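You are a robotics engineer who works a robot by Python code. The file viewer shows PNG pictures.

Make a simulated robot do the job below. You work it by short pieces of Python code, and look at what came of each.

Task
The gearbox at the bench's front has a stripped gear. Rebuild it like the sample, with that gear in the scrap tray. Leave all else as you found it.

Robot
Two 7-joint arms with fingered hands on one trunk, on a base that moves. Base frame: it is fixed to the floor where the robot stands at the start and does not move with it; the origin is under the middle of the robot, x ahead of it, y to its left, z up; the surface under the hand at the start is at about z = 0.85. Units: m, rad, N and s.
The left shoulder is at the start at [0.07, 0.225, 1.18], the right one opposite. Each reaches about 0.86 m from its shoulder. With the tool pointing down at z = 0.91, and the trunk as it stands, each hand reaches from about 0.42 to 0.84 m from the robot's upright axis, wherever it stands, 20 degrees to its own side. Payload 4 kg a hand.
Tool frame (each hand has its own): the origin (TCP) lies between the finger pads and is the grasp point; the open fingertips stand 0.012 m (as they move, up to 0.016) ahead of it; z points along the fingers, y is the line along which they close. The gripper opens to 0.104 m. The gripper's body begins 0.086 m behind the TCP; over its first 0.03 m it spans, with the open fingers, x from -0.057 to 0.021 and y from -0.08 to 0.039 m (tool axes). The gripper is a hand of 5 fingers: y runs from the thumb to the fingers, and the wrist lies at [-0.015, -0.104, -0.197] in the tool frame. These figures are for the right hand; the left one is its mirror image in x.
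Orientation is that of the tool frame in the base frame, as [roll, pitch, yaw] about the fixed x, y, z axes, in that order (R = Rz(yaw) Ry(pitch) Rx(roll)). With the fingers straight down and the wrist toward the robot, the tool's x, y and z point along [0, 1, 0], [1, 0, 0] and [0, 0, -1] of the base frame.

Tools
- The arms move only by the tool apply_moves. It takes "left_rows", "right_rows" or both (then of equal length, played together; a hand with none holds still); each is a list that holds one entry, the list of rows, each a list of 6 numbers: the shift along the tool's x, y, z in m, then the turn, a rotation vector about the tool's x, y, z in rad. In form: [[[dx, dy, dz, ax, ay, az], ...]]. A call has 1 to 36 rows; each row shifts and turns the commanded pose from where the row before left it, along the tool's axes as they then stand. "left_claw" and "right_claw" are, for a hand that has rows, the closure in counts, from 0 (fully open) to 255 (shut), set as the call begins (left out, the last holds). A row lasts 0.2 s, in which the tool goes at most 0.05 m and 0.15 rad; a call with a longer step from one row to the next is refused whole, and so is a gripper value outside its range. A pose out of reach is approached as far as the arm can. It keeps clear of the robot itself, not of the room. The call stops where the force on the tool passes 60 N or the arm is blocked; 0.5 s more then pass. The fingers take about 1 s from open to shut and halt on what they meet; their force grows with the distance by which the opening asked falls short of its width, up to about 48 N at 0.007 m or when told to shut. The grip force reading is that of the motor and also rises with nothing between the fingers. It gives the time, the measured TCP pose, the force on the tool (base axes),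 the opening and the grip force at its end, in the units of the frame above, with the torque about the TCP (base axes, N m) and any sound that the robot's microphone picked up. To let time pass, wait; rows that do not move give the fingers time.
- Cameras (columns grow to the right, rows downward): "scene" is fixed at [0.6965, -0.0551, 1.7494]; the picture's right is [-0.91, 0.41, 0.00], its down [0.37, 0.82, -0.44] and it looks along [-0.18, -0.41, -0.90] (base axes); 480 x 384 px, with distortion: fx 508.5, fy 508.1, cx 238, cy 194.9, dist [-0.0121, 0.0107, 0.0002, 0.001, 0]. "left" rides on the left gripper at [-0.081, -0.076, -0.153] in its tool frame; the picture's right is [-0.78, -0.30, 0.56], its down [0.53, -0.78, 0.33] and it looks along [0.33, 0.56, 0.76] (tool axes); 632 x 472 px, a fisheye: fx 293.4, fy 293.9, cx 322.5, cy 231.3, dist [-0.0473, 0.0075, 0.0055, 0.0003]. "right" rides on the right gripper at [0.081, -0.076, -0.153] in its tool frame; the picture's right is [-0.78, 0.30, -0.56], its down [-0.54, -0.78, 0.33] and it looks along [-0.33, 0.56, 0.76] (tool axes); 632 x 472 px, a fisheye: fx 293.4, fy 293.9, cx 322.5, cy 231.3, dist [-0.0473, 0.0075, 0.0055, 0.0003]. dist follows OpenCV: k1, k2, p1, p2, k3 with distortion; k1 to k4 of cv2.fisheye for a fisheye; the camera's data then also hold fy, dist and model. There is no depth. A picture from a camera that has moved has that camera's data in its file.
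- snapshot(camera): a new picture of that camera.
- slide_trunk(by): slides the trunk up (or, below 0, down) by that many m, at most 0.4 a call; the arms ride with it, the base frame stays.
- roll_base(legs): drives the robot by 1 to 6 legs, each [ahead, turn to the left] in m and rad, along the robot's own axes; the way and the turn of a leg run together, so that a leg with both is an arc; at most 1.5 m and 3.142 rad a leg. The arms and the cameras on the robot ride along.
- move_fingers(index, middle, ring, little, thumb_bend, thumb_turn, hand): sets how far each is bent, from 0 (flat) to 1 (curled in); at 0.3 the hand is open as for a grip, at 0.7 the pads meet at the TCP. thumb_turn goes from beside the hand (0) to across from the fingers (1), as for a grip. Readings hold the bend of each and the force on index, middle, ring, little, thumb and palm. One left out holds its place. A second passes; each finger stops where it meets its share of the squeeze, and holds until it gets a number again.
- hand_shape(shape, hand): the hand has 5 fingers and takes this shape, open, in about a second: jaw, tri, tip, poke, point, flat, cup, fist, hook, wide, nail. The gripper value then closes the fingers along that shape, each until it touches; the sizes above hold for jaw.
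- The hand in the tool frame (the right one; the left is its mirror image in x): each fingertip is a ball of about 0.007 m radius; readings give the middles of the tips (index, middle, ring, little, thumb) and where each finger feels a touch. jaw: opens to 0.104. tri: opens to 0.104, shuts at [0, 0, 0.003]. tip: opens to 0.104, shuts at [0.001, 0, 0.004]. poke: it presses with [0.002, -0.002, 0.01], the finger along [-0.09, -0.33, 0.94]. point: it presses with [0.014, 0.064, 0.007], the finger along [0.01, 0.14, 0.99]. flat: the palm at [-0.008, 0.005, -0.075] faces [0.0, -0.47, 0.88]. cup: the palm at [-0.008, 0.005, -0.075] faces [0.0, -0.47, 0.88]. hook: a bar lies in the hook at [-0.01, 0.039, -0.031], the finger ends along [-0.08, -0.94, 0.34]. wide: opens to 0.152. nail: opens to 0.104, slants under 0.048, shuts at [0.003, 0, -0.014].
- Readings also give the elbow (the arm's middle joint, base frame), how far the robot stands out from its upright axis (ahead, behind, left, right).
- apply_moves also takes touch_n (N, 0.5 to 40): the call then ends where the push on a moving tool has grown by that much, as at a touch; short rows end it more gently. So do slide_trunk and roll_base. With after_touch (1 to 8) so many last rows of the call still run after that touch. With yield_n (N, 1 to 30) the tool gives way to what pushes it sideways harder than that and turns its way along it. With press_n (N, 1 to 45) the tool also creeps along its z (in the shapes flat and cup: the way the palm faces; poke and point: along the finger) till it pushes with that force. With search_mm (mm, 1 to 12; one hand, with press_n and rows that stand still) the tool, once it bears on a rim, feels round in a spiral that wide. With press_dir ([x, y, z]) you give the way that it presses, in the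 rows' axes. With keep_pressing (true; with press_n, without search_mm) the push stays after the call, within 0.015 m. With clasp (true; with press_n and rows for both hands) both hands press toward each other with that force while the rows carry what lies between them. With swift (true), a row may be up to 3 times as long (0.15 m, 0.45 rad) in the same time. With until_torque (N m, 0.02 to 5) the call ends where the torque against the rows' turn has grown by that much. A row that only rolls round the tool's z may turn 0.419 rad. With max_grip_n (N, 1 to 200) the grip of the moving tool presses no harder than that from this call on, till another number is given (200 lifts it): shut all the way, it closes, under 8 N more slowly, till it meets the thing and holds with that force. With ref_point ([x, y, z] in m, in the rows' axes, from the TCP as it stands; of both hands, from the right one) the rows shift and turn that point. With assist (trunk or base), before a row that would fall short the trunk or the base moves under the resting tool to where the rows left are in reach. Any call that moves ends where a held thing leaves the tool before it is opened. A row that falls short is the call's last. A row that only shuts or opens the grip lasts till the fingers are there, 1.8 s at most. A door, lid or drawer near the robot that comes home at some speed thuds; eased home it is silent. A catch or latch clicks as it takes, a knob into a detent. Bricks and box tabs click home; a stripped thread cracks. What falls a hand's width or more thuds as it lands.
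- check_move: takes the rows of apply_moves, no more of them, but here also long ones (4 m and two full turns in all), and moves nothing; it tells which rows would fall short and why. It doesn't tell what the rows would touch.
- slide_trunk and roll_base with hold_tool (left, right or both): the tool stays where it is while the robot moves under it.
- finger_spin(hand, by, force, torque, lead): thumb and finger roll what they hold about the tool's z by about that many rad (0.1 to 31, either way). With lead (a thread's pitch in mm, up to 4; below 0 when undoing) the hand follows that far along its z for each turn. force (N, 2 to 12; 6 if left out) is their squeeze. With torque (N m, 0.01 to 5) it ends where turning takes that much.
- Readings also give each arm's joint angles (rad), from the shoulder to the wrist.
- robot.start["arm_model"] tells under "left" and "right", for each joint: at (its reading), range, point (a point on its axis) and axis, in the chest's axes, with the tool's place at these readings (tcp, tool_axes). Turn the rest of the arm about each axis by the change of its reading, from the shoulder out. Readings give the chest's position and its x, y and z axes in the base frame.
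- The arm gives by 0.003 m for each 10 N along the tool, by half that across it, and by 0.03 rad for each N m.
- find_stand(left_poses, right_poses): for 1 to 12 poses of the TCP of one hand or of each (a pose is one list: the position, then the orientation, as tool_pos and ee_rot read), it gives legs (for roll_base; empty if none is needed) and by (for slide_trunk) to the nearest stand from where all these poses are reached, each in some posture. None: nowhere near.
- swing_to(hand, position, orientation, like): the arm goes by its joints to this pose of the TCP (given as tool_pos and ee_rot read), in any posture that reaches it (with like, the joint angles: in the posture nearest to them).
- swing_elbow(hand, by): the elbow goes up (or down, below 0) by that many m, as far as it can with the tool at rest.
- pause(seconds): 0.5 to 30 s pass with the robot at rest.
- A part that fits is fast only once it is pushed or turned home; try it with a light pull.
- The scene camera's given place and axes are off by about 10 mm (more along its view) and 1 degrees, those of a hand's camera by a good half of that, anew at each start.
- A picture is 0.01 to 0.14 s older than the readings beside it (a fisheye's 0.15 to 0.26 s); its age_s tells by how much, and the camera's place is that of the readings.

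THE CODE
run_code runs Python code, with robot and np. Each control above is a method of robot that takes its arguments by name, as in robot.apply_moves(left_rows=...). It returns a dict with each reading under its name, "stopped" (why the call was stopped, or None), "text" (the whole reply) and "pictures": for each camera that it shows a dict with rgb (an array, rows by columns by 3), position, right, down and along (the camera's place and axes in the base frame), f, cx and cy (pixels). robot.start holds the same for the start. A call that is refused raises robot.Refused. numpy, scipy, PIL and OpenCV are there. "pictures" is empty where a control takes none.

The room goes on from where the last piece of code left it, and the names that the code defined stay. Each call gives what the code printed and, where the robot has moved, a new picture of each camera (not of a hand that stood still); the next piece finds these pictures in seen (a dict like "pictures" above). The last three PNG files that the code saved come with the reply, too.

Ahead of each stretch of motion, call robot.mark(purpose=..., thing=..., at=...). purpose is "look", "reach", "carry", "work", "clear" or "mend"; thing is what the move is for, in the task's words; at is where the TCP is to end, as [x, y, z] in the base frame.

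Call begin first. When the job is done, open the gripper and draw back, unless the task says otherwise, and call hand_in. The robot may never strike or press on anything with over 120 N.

Request:
begin()

```text
The code runs in /workdir/runs/start0.
clock: 0.0
left_tool_pos: [0.6032, -0.0996, 1.0475]
left_ee_rot: [-3.141, -0.002, 1.569]
left_wrist_force: [0.1, 1.0, 0.5]
left_ft_torque: [-0.02, 0.01, -0.02]
left_finger_gap: 0.1035
left_gripper_force: 0.1
left_shape: jaw
left_bend: [0.3, 0.3, 0.3, 0.3, 0.3, 0.97]
left_finger forces: [0.0, 0.0, 0.0, 0.0, 0.0, 0.1]
left_fingertips: [[-0.0064, 0.0589, 0.003], [0.0109, 0.0589, 0.0038], [0.0279, 0.0599, 0.0002], [0.0432, 0.0573, -0.0193], [-0.0003, -0.058, 0.0022]]
left_joint angles: [1.716, 0.014, -1.566, 1.312, -2.058, 1.447, -1.813]
left_elbow: [0.3956, 0.2084, 1.2281]
right_tool_pos: [0.3851, -0.4737, 1.0483]
right_ee_rot: [3.141, -0.001, 1.573]
right_wrist_force: [0.1, 0.7, 0.0]
right_ft_torque: [0.02, 0.01, 0.0]
right_finger_gap: 0.1035
right_gripper_force: 0.0
right_shape: jaw
right_bend: [0.3, 0.3, 0.3, 0.3, 0.3, 0.97]
right_finger forces: [0.0, 0.0, 0.0, 0.0, 0.0, 0.0]
right_fingertips: [[0.0061, 0.0585, 0.0037], [-0.0114, 0.0591, 0.0038], [-0.0282, 0.0588, 0.0004], [-0.0433, 0.0572, -0.019], [-0.0005, -0.059, 0.0022]]
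right_joint angles: [0.654, 2.145, -0.782, 2.135, 1.81, -0.668, 0.204]
right_elbow: [-0.0221, -0.5119, 1.3208]
trunk travel left (down, up): [-0.675, 0.265]
robot x, y, heading: [-0.0, 0.0011, -0.003]
stands out: [0.679, 0.27, 0.308, 0.58]
chest position: [-0.0001, -0.0002, 1.1805]
chest axes: [[1.0, 0.0, -0.0002], [0.0, 1.0, 0.0002], [0.0002, -0.0002, 1.0]]
at 0 s; pictures: scene, right, left
```

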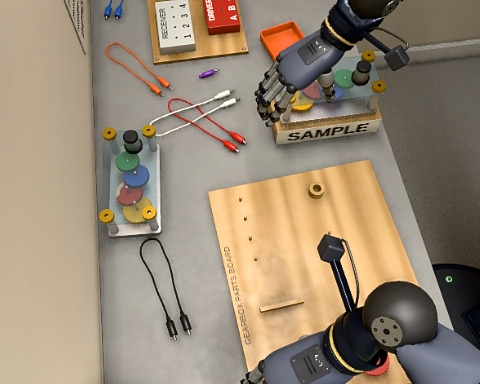

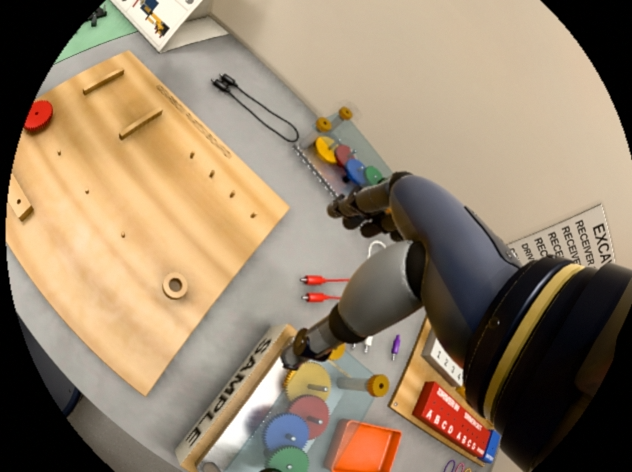

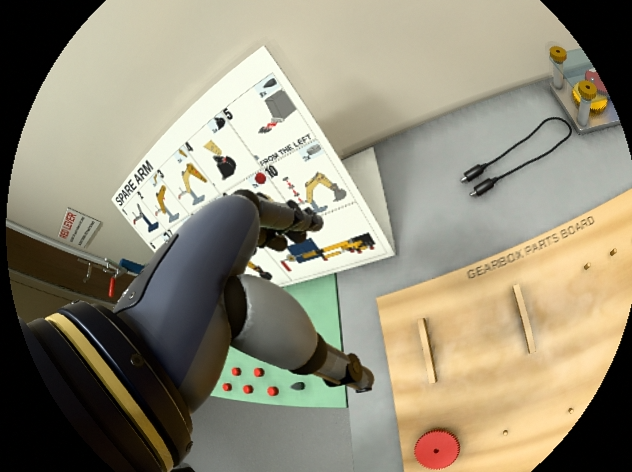

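```python
import numpy as np, cv2, os, json
from PIL import Image
print(os.getcwd())
S=robot.start
print(S.keys())
for k,v in S['pictures'].items():
    print(k,{kk:(vv if kk!='rgb' else vv.shape) for kk,vv in v.items()})
print(S['arm_model'])
def up(img,box=None,s=3,name='a.png'):
    if box is not None:
        x0,y0,x1,y1=box; img=img[y0:y1,x0:x1]
    o=cv2.resize(img,None,fx=s,fy=s,interpolation=cv2.INTER_CUBIC)
    Image.fromarray(o).save(name)
P=S['pictures']
up(P['scene']['rgb'],None,3,'s.png')
up(P['right']['rgb'],None,2.5,'r.png')
up(P['left']['rgb'],None,2.5,'l.png')
```

```text
/workdir/runs/start0
dict_keys(['stopped', 'text', 'clock', 'left_tool_pos', 'left_ee_rot', 'left_wrist_force', 'left_ft_torque', 'left_finger_gap', 'left_gripper_force', 'left_shape', 'left_bend', 'left_finger forces', 'left_fingertips', 'left_joint angles', 'left_elbow', 'right_tool_pos', 'right_ee_rot', 'right_wrist_force', 'right_ft_torque', 'right_finger_gap', 'right_gripper_force', 'right_shape', 'right_bend', 'right_finger forces', 'right_fingertips', 'right_joint angles', 'right_elbow', 'trunk travel left (down, up)', 'robot x, y, heading', 'stands out', 'chest position', 'chest axes', 'pictures', 'arm_model'])
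scene {'position': array([ 0.6965, -0.0551,  1.7494]), 'right': array([-0.9114,  0.4116,  0.    ]), 'down': array([ 0.3687,  0.8163, -0.4448]), 'along': array([-0.1831, -0.4053, -0.8956]), 'f': 508.5, 'cx': 238.0, 'cy': 194.9, 'fy': 508.1, 'dist': array([-0.0121,  0.0107,  0.0002,  0.001 ,  0.    ]), 'model': 'radial', 'age_s': 0.084, 'rgb': (384, 480, 3)}
right {'position': array([ 0.3091, -0.3945,  1.2032]), 'right': array([ 0.2971, -0.7766,  0.5556]), 'down': array([-0.7768, -0.5349, -0.3324]), 'along': array([ 0.5554, -0.3328, -0.7621]), 'f': 293.4, 'cx': 322.5, 'cy': 231.3, 'fy': 293.9, 'dist': array([-0.0473,  0.0075,  0.0055,  0.0003]), 'model': 'fisheye', 'age_s': 0.26, 'rgb': (472, 632, 3)}
left {'position': array([ 0.5267, -0.1801,  1.2001]), 'right': array([-0.2956, -0.7752, -0.5582]), 'down': array([-0.7771,  0.5351, -0.3314]), 'along': array([ 0.5557,  0.3358, -0.7606]), 'f': 293.4, 'cx': 322.5, 'cy': 231.3, 'fy': 293.9, 'dist': array([-0.0473,  0.0075,  0.0055,  0.0003]), 'model': 'fisheye', 'age_s': 0.206, 'rgb': (472, 632, 3)}
{'left': {'at': [1.71531, 0.01466, -1.56469, 1.31284, -2.05757, 1.44653, -1.81357], 'range': [[-1.15192, 2.96706], [-0.40143, 2.56563], [-2.56563, 2.56563], [0.03491, 2.51327], [-2.86234, 2.86234], [-2.00713, 2.00713], [-3.00197, 3.00197]], 'point': [[0.0698, 0.1553, 0.0], [0.0698, 0.2253, 0.0], [0.1678, 0.2267, 0.0143], [0.3966, 0.2101, 0.0478], [0.442, 0.12, 0.0549], [0.498, -0.083, 0.0644], [0.5311, -0.083, 0.0205]], 'axis': [[0.0, -1.0, 0.0002], [-0.1441, 0.0002, 0.9896], [-0.9894, -0.0147, -0.1441], [0.1442, -0.0063, -0.9895], [-0.2656, 0.963, -0.0448], [0.7751, 0.2409, 0.5841], [-0.6018, -0.0002, 0.7986]], 'slides': [False, False, False, False, False, False, False], 'tcp': [0.6025, -0.098, -0.1329], 'tool_axes': [[-0.0005, 1.0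, -0.0002], [1.0, 0.0005, 0.0], [0.0, -0.0002, -1.0]]}, 'right': {'at': [0.6538, 2.14466, -0.78121, 2.13541, 1.80973, -0.66776, 0.20403], 'range': [[-1.15192, 2.96706], [-0.40143, 2.56563], [-2.56563, 2.56563], [0.03491, 2.51327], [-2.86234, 2.86234], [-2.00713, 2.00713], [-3.00197, 3.00197]], 'point': [[0.0698, -0.1547, 0.0001], [0.0698, -0.2247, 0.0001], [0.0371, -0.3079, 0.0428], [-0.0207, -0.5095, 0.1416], [0.0785, -0.5152, 0.1225], [0.2802, -0.4886, 0.0673], [0.3133, -0.4885, 0.0233]], 'axis': [[0.0, -1.0, 0.0002], [-0.7937, -0.0001, -0.6083], [-0.3303, -0.8397, 0.4311], [0.1961, 0.3857, 0.9015], [0.9567, 0.1263, -0.2622], [0.1625, -0.9793, 0.1211], [0.6017, 0.0011, -0.7987]], 'slides': [False, False, False, False, False, False, False], 'tcp': [0.3846, -0.4734, -0.13], 'tool_axes': [[-0.0007, 1.0, 0.0008], [1.0, 0.0007, -0.0002], [-0.0002, 0.0008, -1.0]]}}
at 0 s; pictures: s.png, r.png, l.png
```

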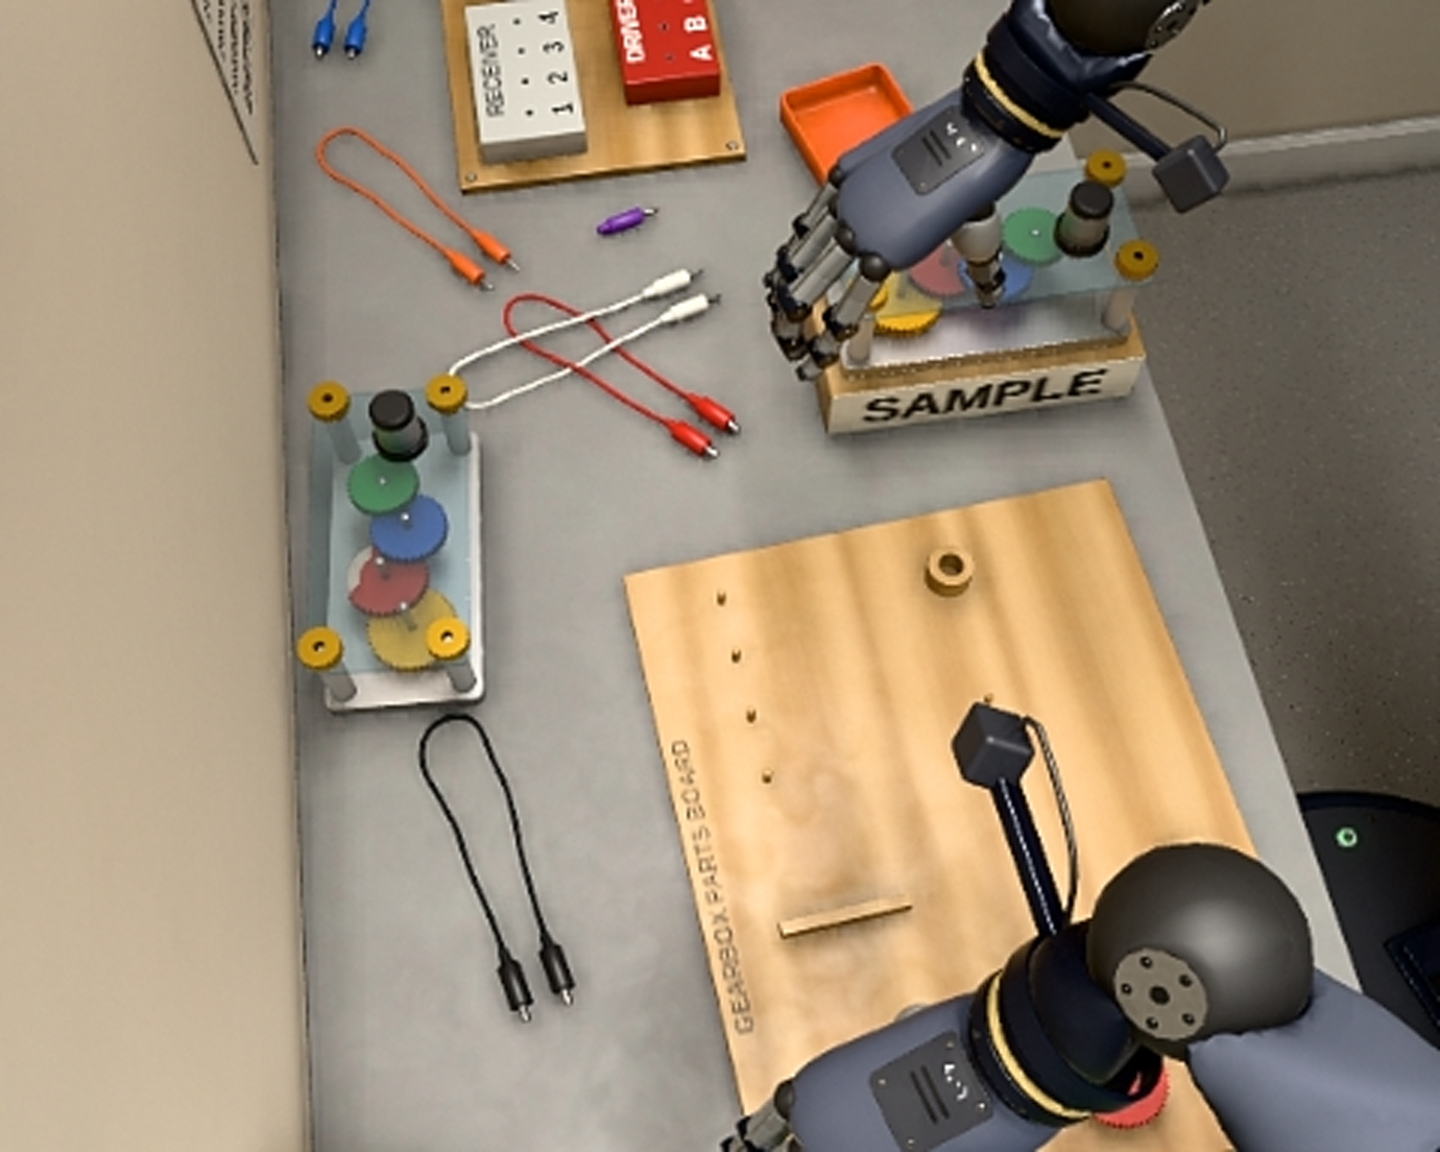

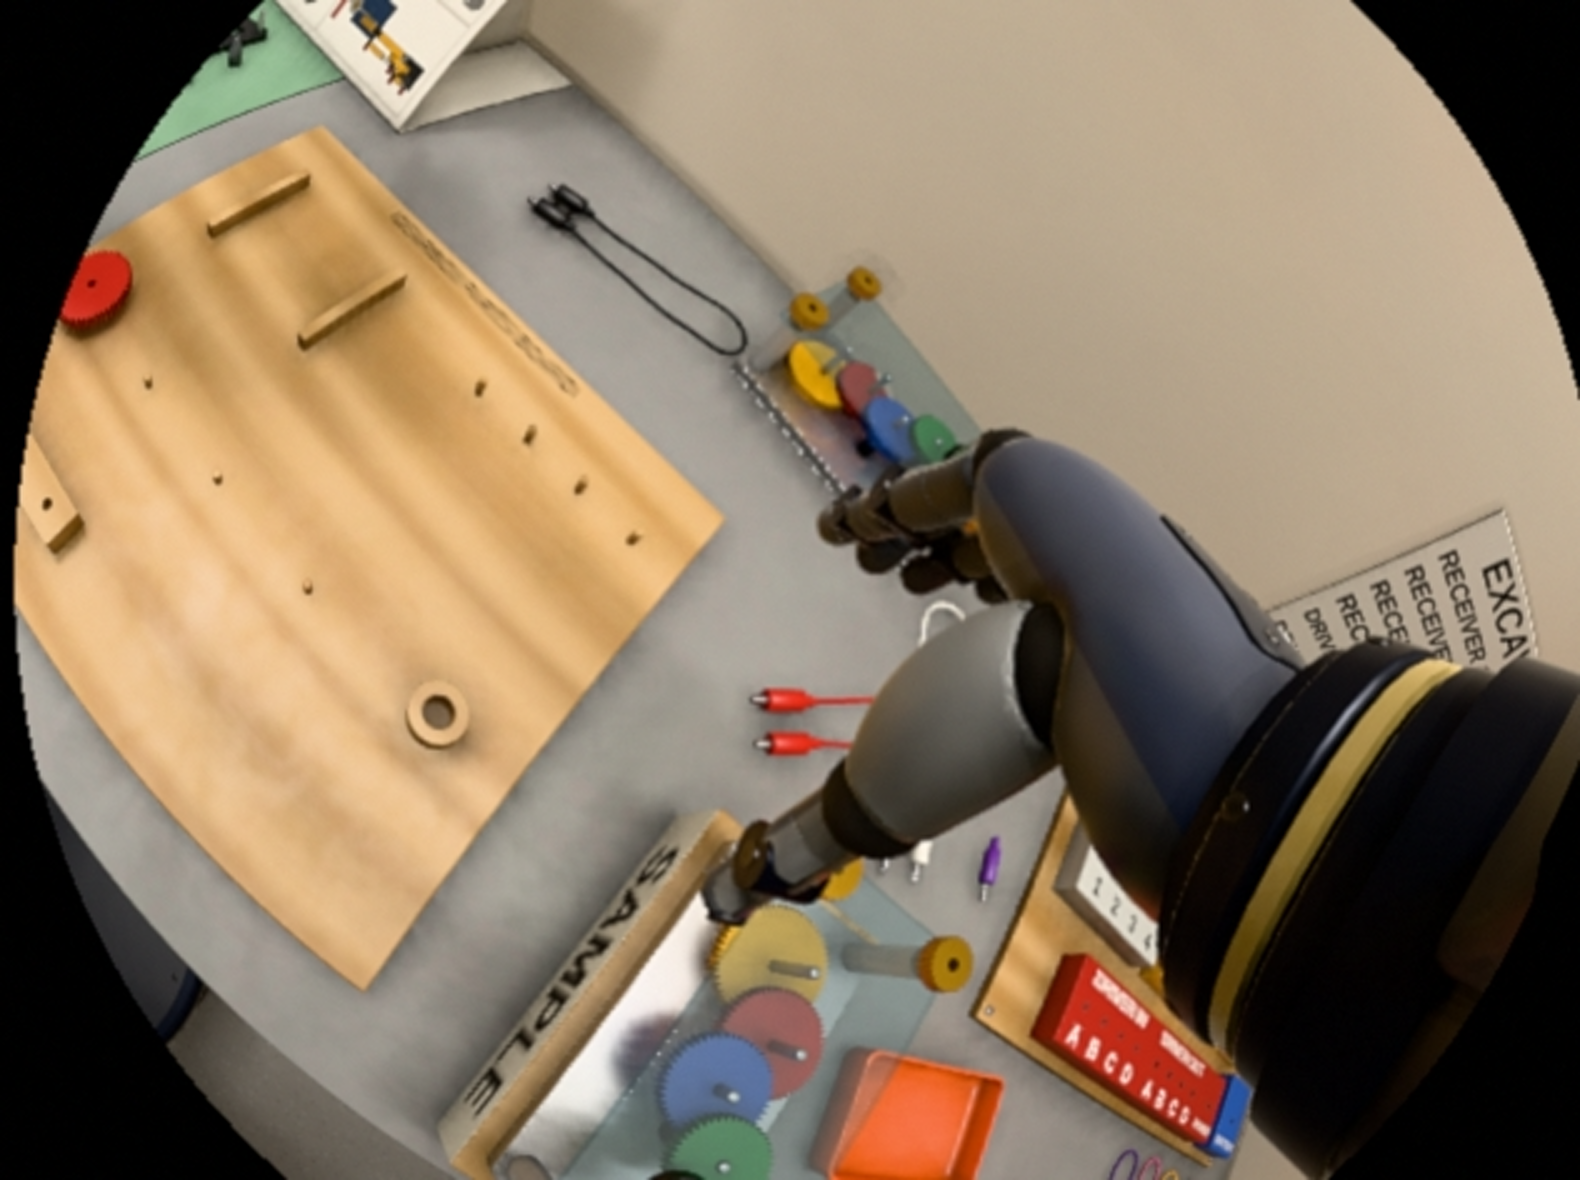

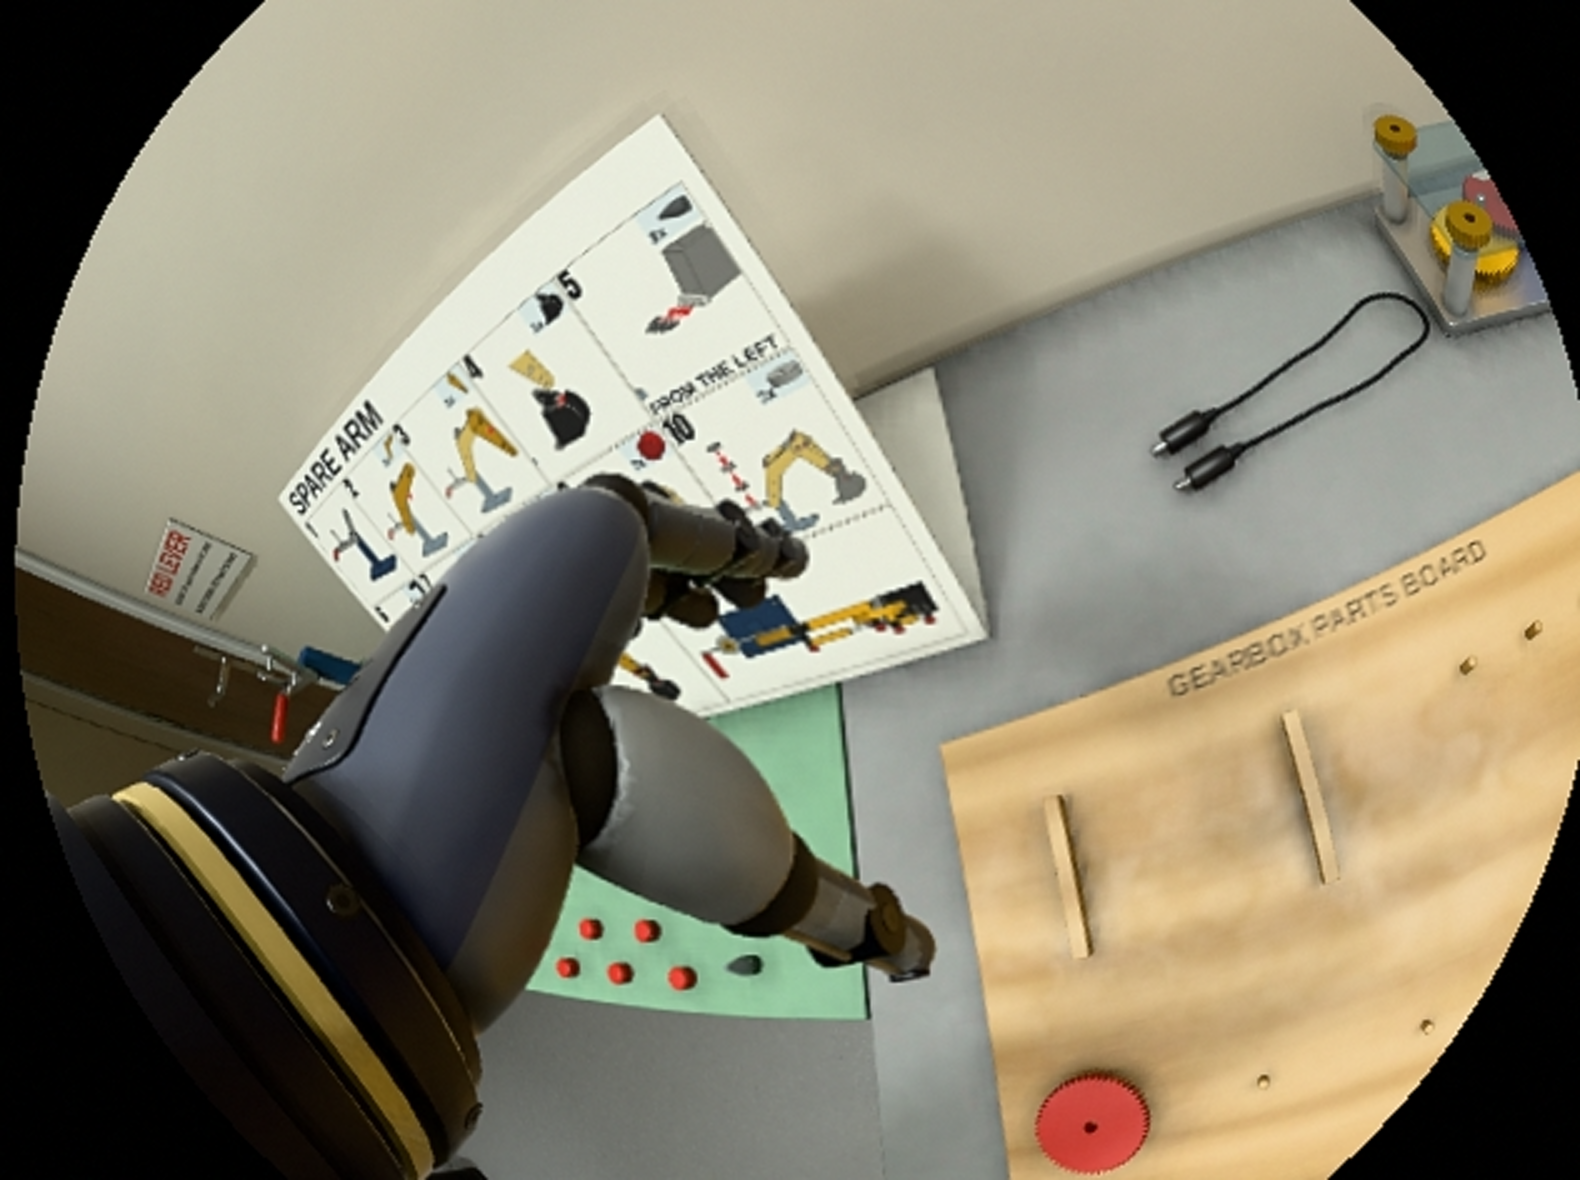

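```python
from scipy.spatial.transform import Rotation as Rot
def cam_R(c): return np.array([c['right'],c['down'],c['along']],float)  # rows: cam axes in base
def Kof(c): return np.array([[c['f'],0,c['cx']],[0,c.get('fy',c['f']),c['cy']],[0,0,1.]])
def ray(c,uv):
    uv=np.array(uv,float).reshape(-1,1,2)
    if c['model']=='fisheye':
        n=cv2.fisheye.undistortPoints(uv,Kof(c),np.array(c['dist'],float)).reshape(-1,2)
    else:
        n=cv2.undistortPoints(uv,Kof(c),np.array(c['dist'],float)).reshape(-1,2)
    d=np.c_[n,np.ones(len(n))]@cam_R(c)
    d/=np.linalg.norm(d,axis=1)[:,None]
    return d if len(d)>1 else d[0]
def proj(c,X):
    X=np.array(X,float).reshape(-1,3)
    p=(X-c['position'])@cam_R(c).T
    if c['model']=='fisheye':
        r=np.hypot(p[:,0],p[:,1]); th=np.arctan2(r,p[:,2]); k=c['dist']
        td=th*(1+k[0]*th**2+k[1]*th**4+k[2]*th**6+k[3]*th**8)
        s=td/np.maximum(r,1e-12)
        uv=np.c_[c['f']*p[:,0]*s+c['cx'],c['fy']*p[:,1]*s+c['cy']]
    else:
        uv=cv2.projectPoints(p.reshape(-1,1,3),np.zeros(3),np.zeros(3),Kof(c),np.array(c['dist'],float))[0].reshape(-1,2)
    return uv if len(uv)>1 else uv[0]
def onz(c,uv,z):
    d=ray(c,uv); d=np.atleast_2d(d)
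    X=c['position']+d*((z-c['position'][2])/d[:,2])[:,None]
    return X if len(X)>1 else X[0]
def tri(*obs):
    A=np.zeros((3,3));b=np.zeros(3)
    for c,uv in obs:
        d=ray(c,uv); M=np.eye(3)-np.outer(d,d); A+=M; b+=M@c['position']
    X=np.linalg.solve(A,b)
    res=[np.linalg.norm(np.cross(X-c['position'],ray(c,uv))) for c,uv in obs]
    return X,res
def crop(img,box,s,name=None,grid=10):
    x0,y0,x1,y1=box
    o=cv2.resize(np.ascontiguousarray(img[y0:y1,x0:x1]),None,fx=s,fy=s,interpolation=cv2.INTER_CUBIC)
    if grid:
        for x in range((x0//grid+1)*grid,x1,grid):
            u=int((x-x0+0.5)*s); cv2.line(o,(u,0),(u,8),(255,255,0),1); cv2.putText(o,str(x),(u-12,20),0,0.4,(255,0,255),1)
        for y in range((y0//grid+1)*grid,y1,grid):
            v=int((y-y0+0.5)*s); cv2.line(o,(0,v),(8,v),(255,255,0),1); cv2.putText(o,str(y),(10,v+4),0,0.4,(255,0,255),1)
    if name: Image.fromarray(o).save(name)
    return o
def avg(cam,n=8):
    ims=[]
    for i in range(n):
        r=robot.snapshot(camera=cam); c=r['pictures'][cam]; ims.append(c['rgb'].astype(np.float32))
    c=dict(c); c['rgb']=np.clip(np.mean(ims,0),0,255).astype(np.uint8); return c
np.set_printoptions(precision=4,suppress=True)
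sc0=avg('scene'); r0=avg('right'); l0=avg('left')
crop(sc0['rgb'],(85,110,185,250),9,'a.png')
crop(r0['rgb'],(160,310,420,472),5,'b.png')
crop(r0['rgb'],(280,90,410,210),9,'c.png')
```

```text
at 0 s; pictures: a.png, b.png, c.png
```

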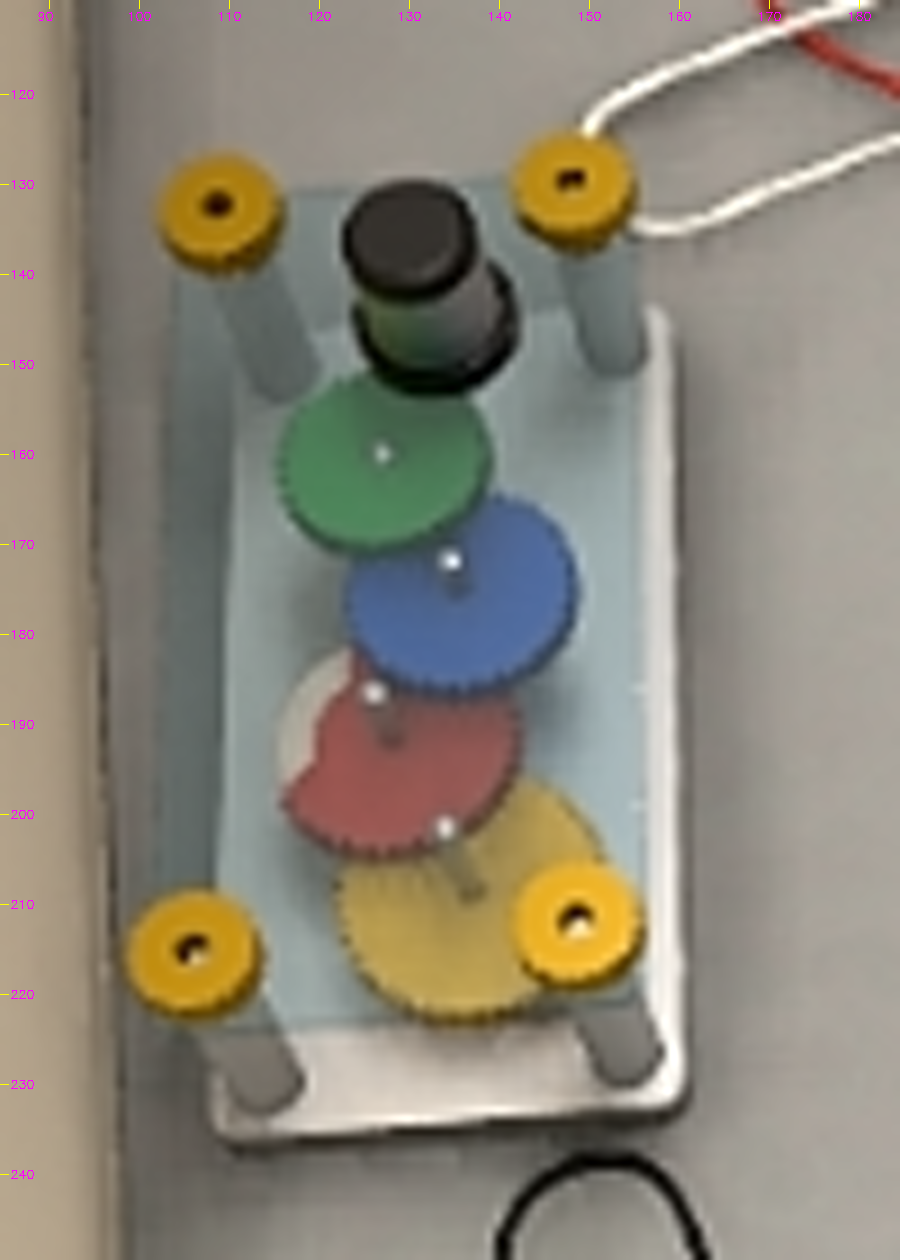

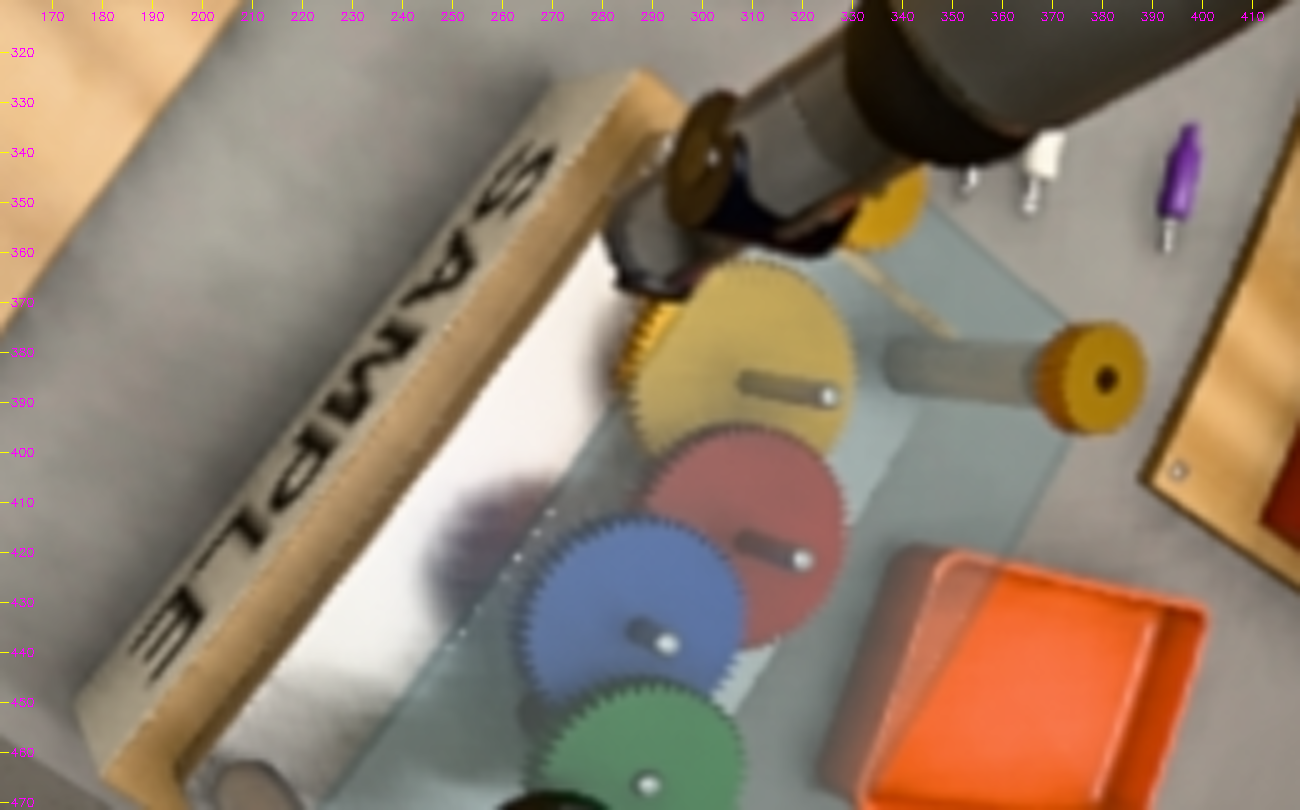

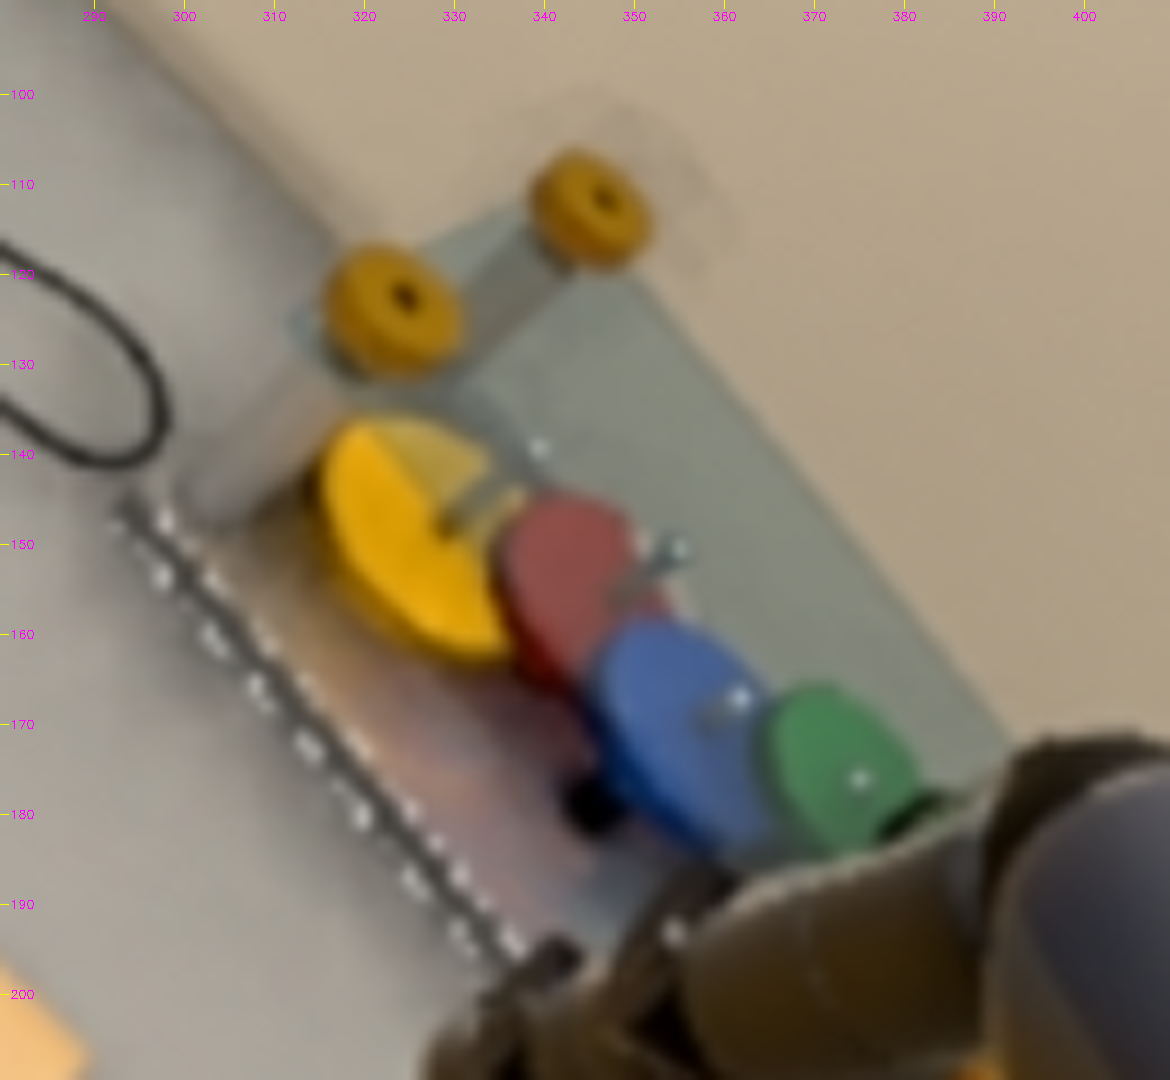

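```python
pts={'nC':((106,215),(346.7,111.5)),'nD':((148.5,211.5),(324.5,122.5)),'sY':((134,201.5),(339.3,139.2)),'sR':((126,186.5),(355,150.5)),'sB':((134.5,172),(361.8,167)),'sG':((127,160),(375,176))}
for k,(a,b) in pts.items():
    print(k,*tri((sc0,a),(r0,b)))
crop(sc0['rgb'],(200,150,440,384),5,'a.png',20)
crop(r0['rgb'],(0,30,300,410),3.5 if False else 4,'b.png',20)
crop(sc0['rgb'],(250,10,400,155),8,'c.png')
```

```text
nC [ 0.7571 -0.4803  0.9297] [np.float64(0.004976739857694977), np.float64(0.004976739857695086)]
nD [ 0.6862 -0.4554  0.9309] [np.float64(0.004947598333393225), np.float64(0.004947598333393488)]
sY [ 0.7036 -0.4961  0.9096] [np.float64(0.004664631220957232), np.float64(0.0046646312209574735)]
sR [ 0.7072 -0.5312  0.9094] [np.float64(0.0050636605795784), np.float64(0.005063660579578667)]
sB [ 0.6828 -0.5537  0.9096] [np.float64(0.0050952373804414005), np.float64(0.005095237380441494)]
sG [ 0.6875 -0.5842  0.9094] [np.float64(0.005315419448672347), np.float64(0.005315419448672207)]
at 0 s; pictures: a.png, b.png, c.png
```

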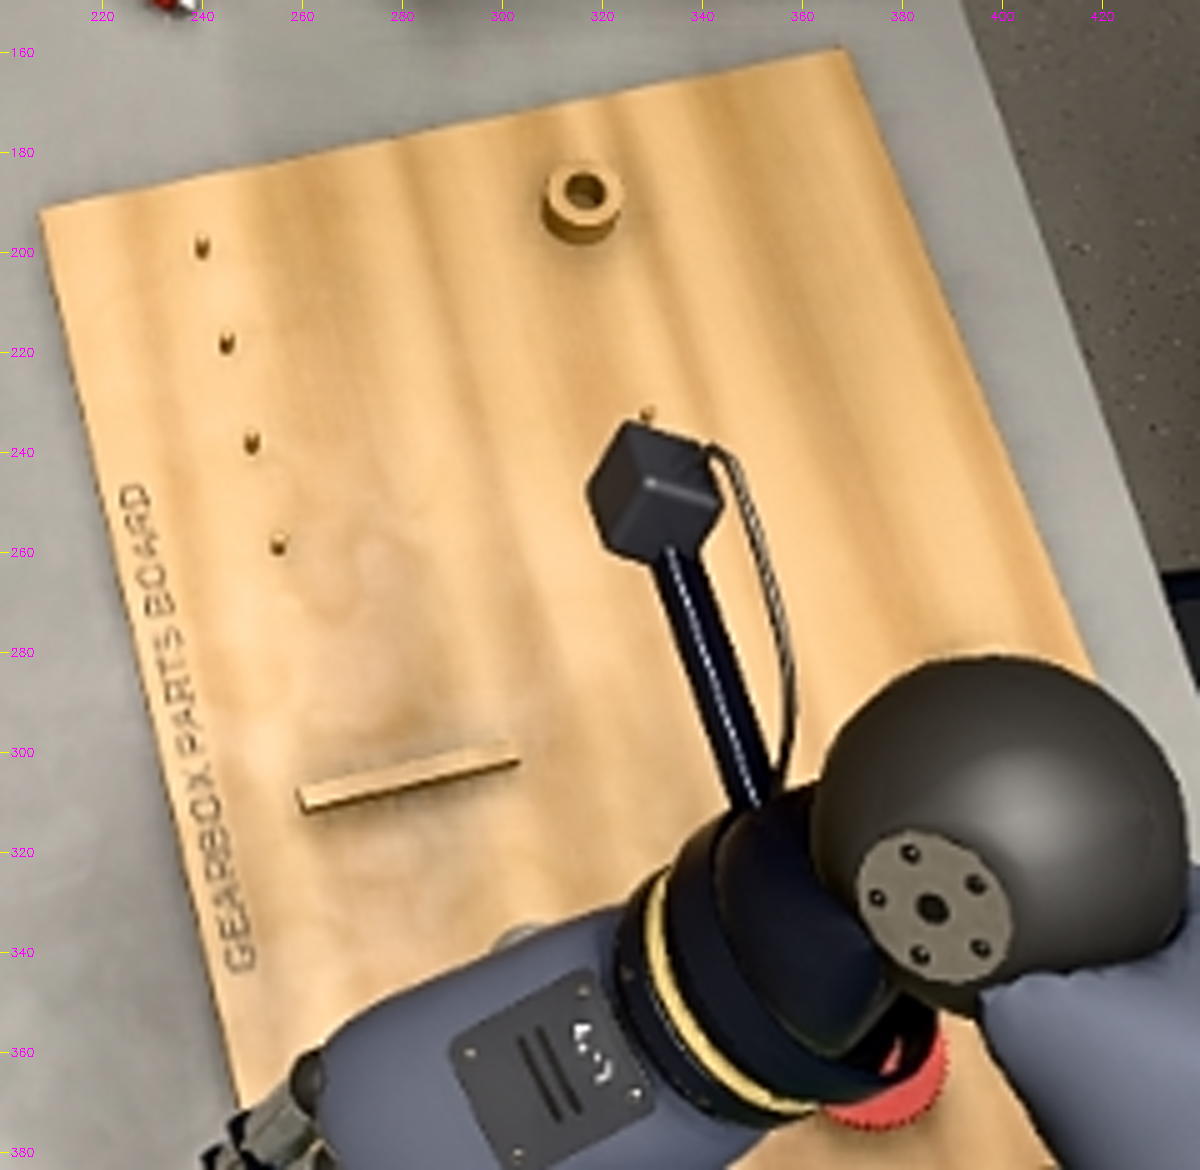

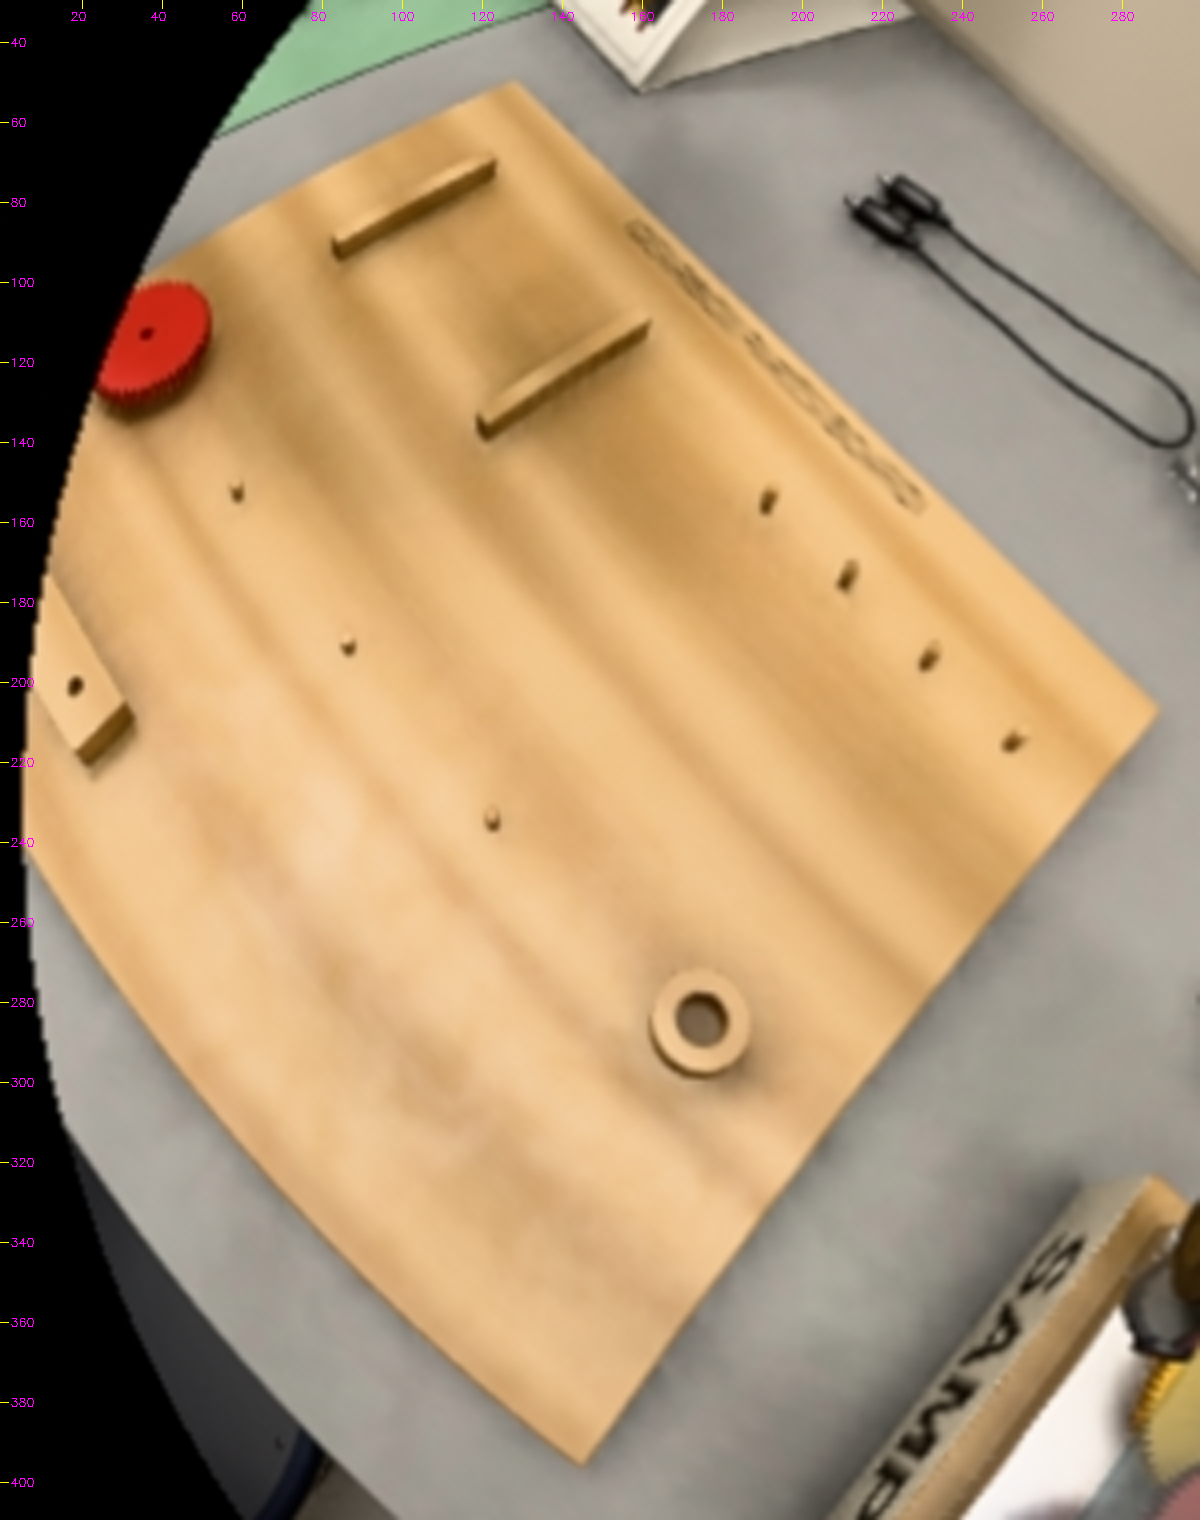

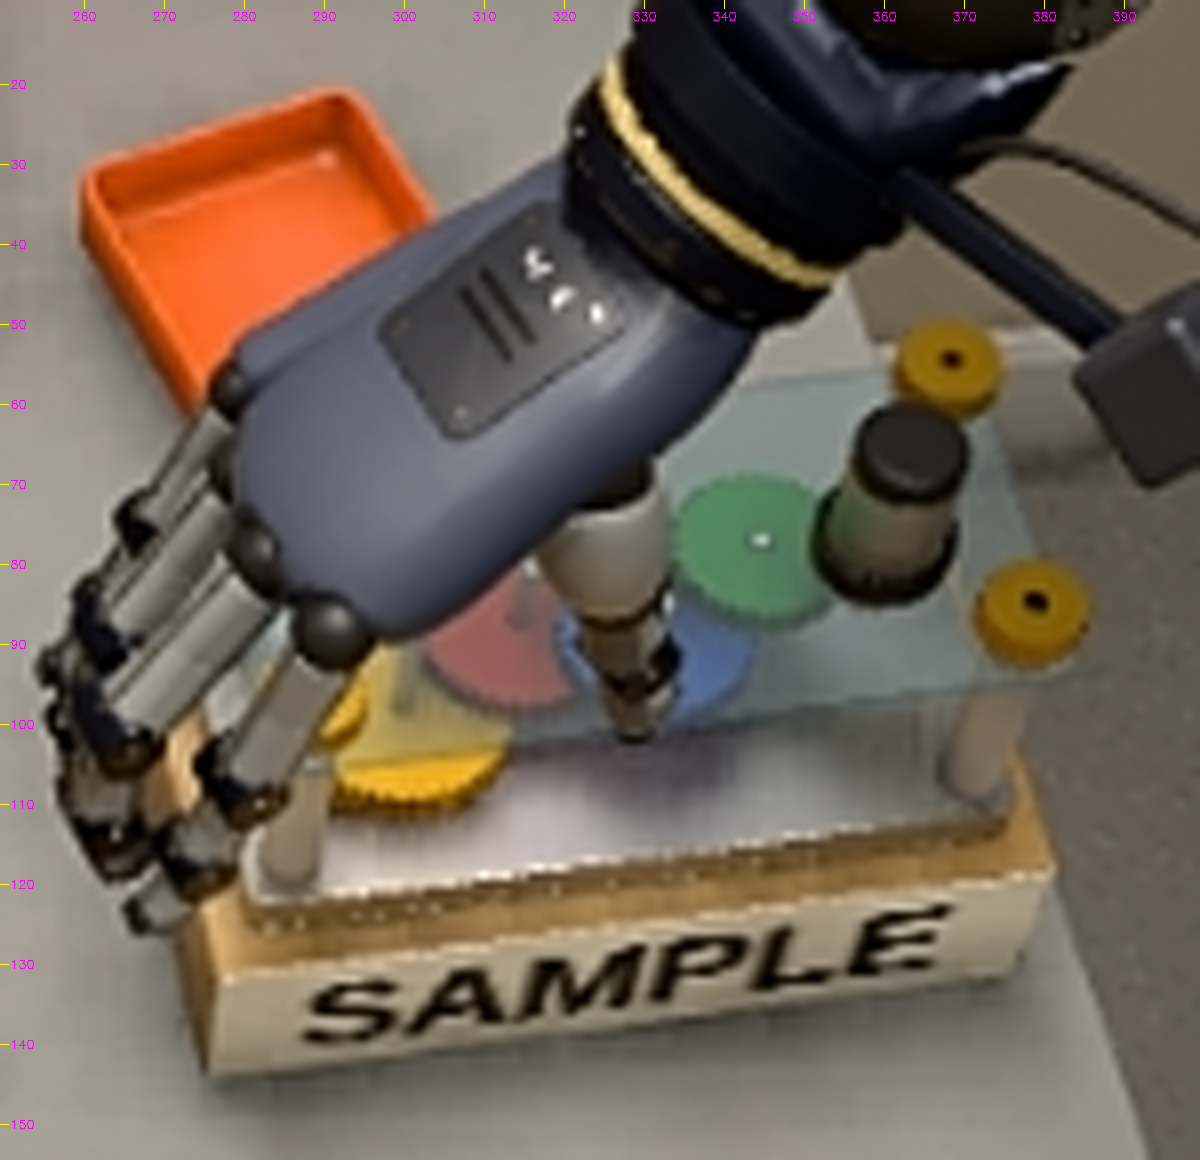

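```python
def ortho(c,x0,x1,y0,y1,z,res=0.001,name=None,grid=0.05):
    # picture: up = +x, left = +y
    xs=np.arange(x1,x0,-res); ys=np.arange(y1,y0,-res)
    Y,X=np.meshgrid(ys,xs)
    uv=proj(c,np.c_[X.ravel(),Y.ravel(),np.full(X.size,z)]).reshape(X.shape+(2,)).astype(np.float32)
    o=cv2.remap(c['rgb'],uv[...,0],uv[...,1],cv2.INTER_CUBIC)
    if grid:
        for gx in np.arange(np.ceil(x0/grid)*grid,x1,grid):
            v=int(round((x1-gx)/res)); cv2.line(o,(0,v),(12,v),(255,0,255),1); cv2.putText(o,'%.3f'%gx,(14,v+4),0,0.4,(255,0,255),1)
            for gy in np.arange(np.ceil(y0/grid)*grid,y1,grid):
                u=int(round((y1-gy)/res)); cv2.drawMarker(o,(u,v),(255,0,255),cv2.MARKER_CROSS,5,1)
        for gy in np.arange(np.ceil(y0/grid)*grid,y1,grid):
            u=int(round((y1-gy)/res)); cv2.line(o,(u,0),(u,12),(255,0,255),1); cv2.putText(o,'%.3f'%gy,(u-20,24),0,0.4,(255,0,255),1)
    if name: Image.fromarray(o).save(name)
    return o
ortho(sc0,0.1,1.0,-1.0,0.3,0.85,name='a.png',grid=0.1)
ortho(r0,0.1,1.0,-1.0,0.3,0.85,name='b.png',grid=0.1)
ortho(l0,0.1,1.0,-1.0,0.3,0.85,name='c.png',grid=0.1)
```

```text
at 0 s; pictures: a.png, b.png, c.png
```

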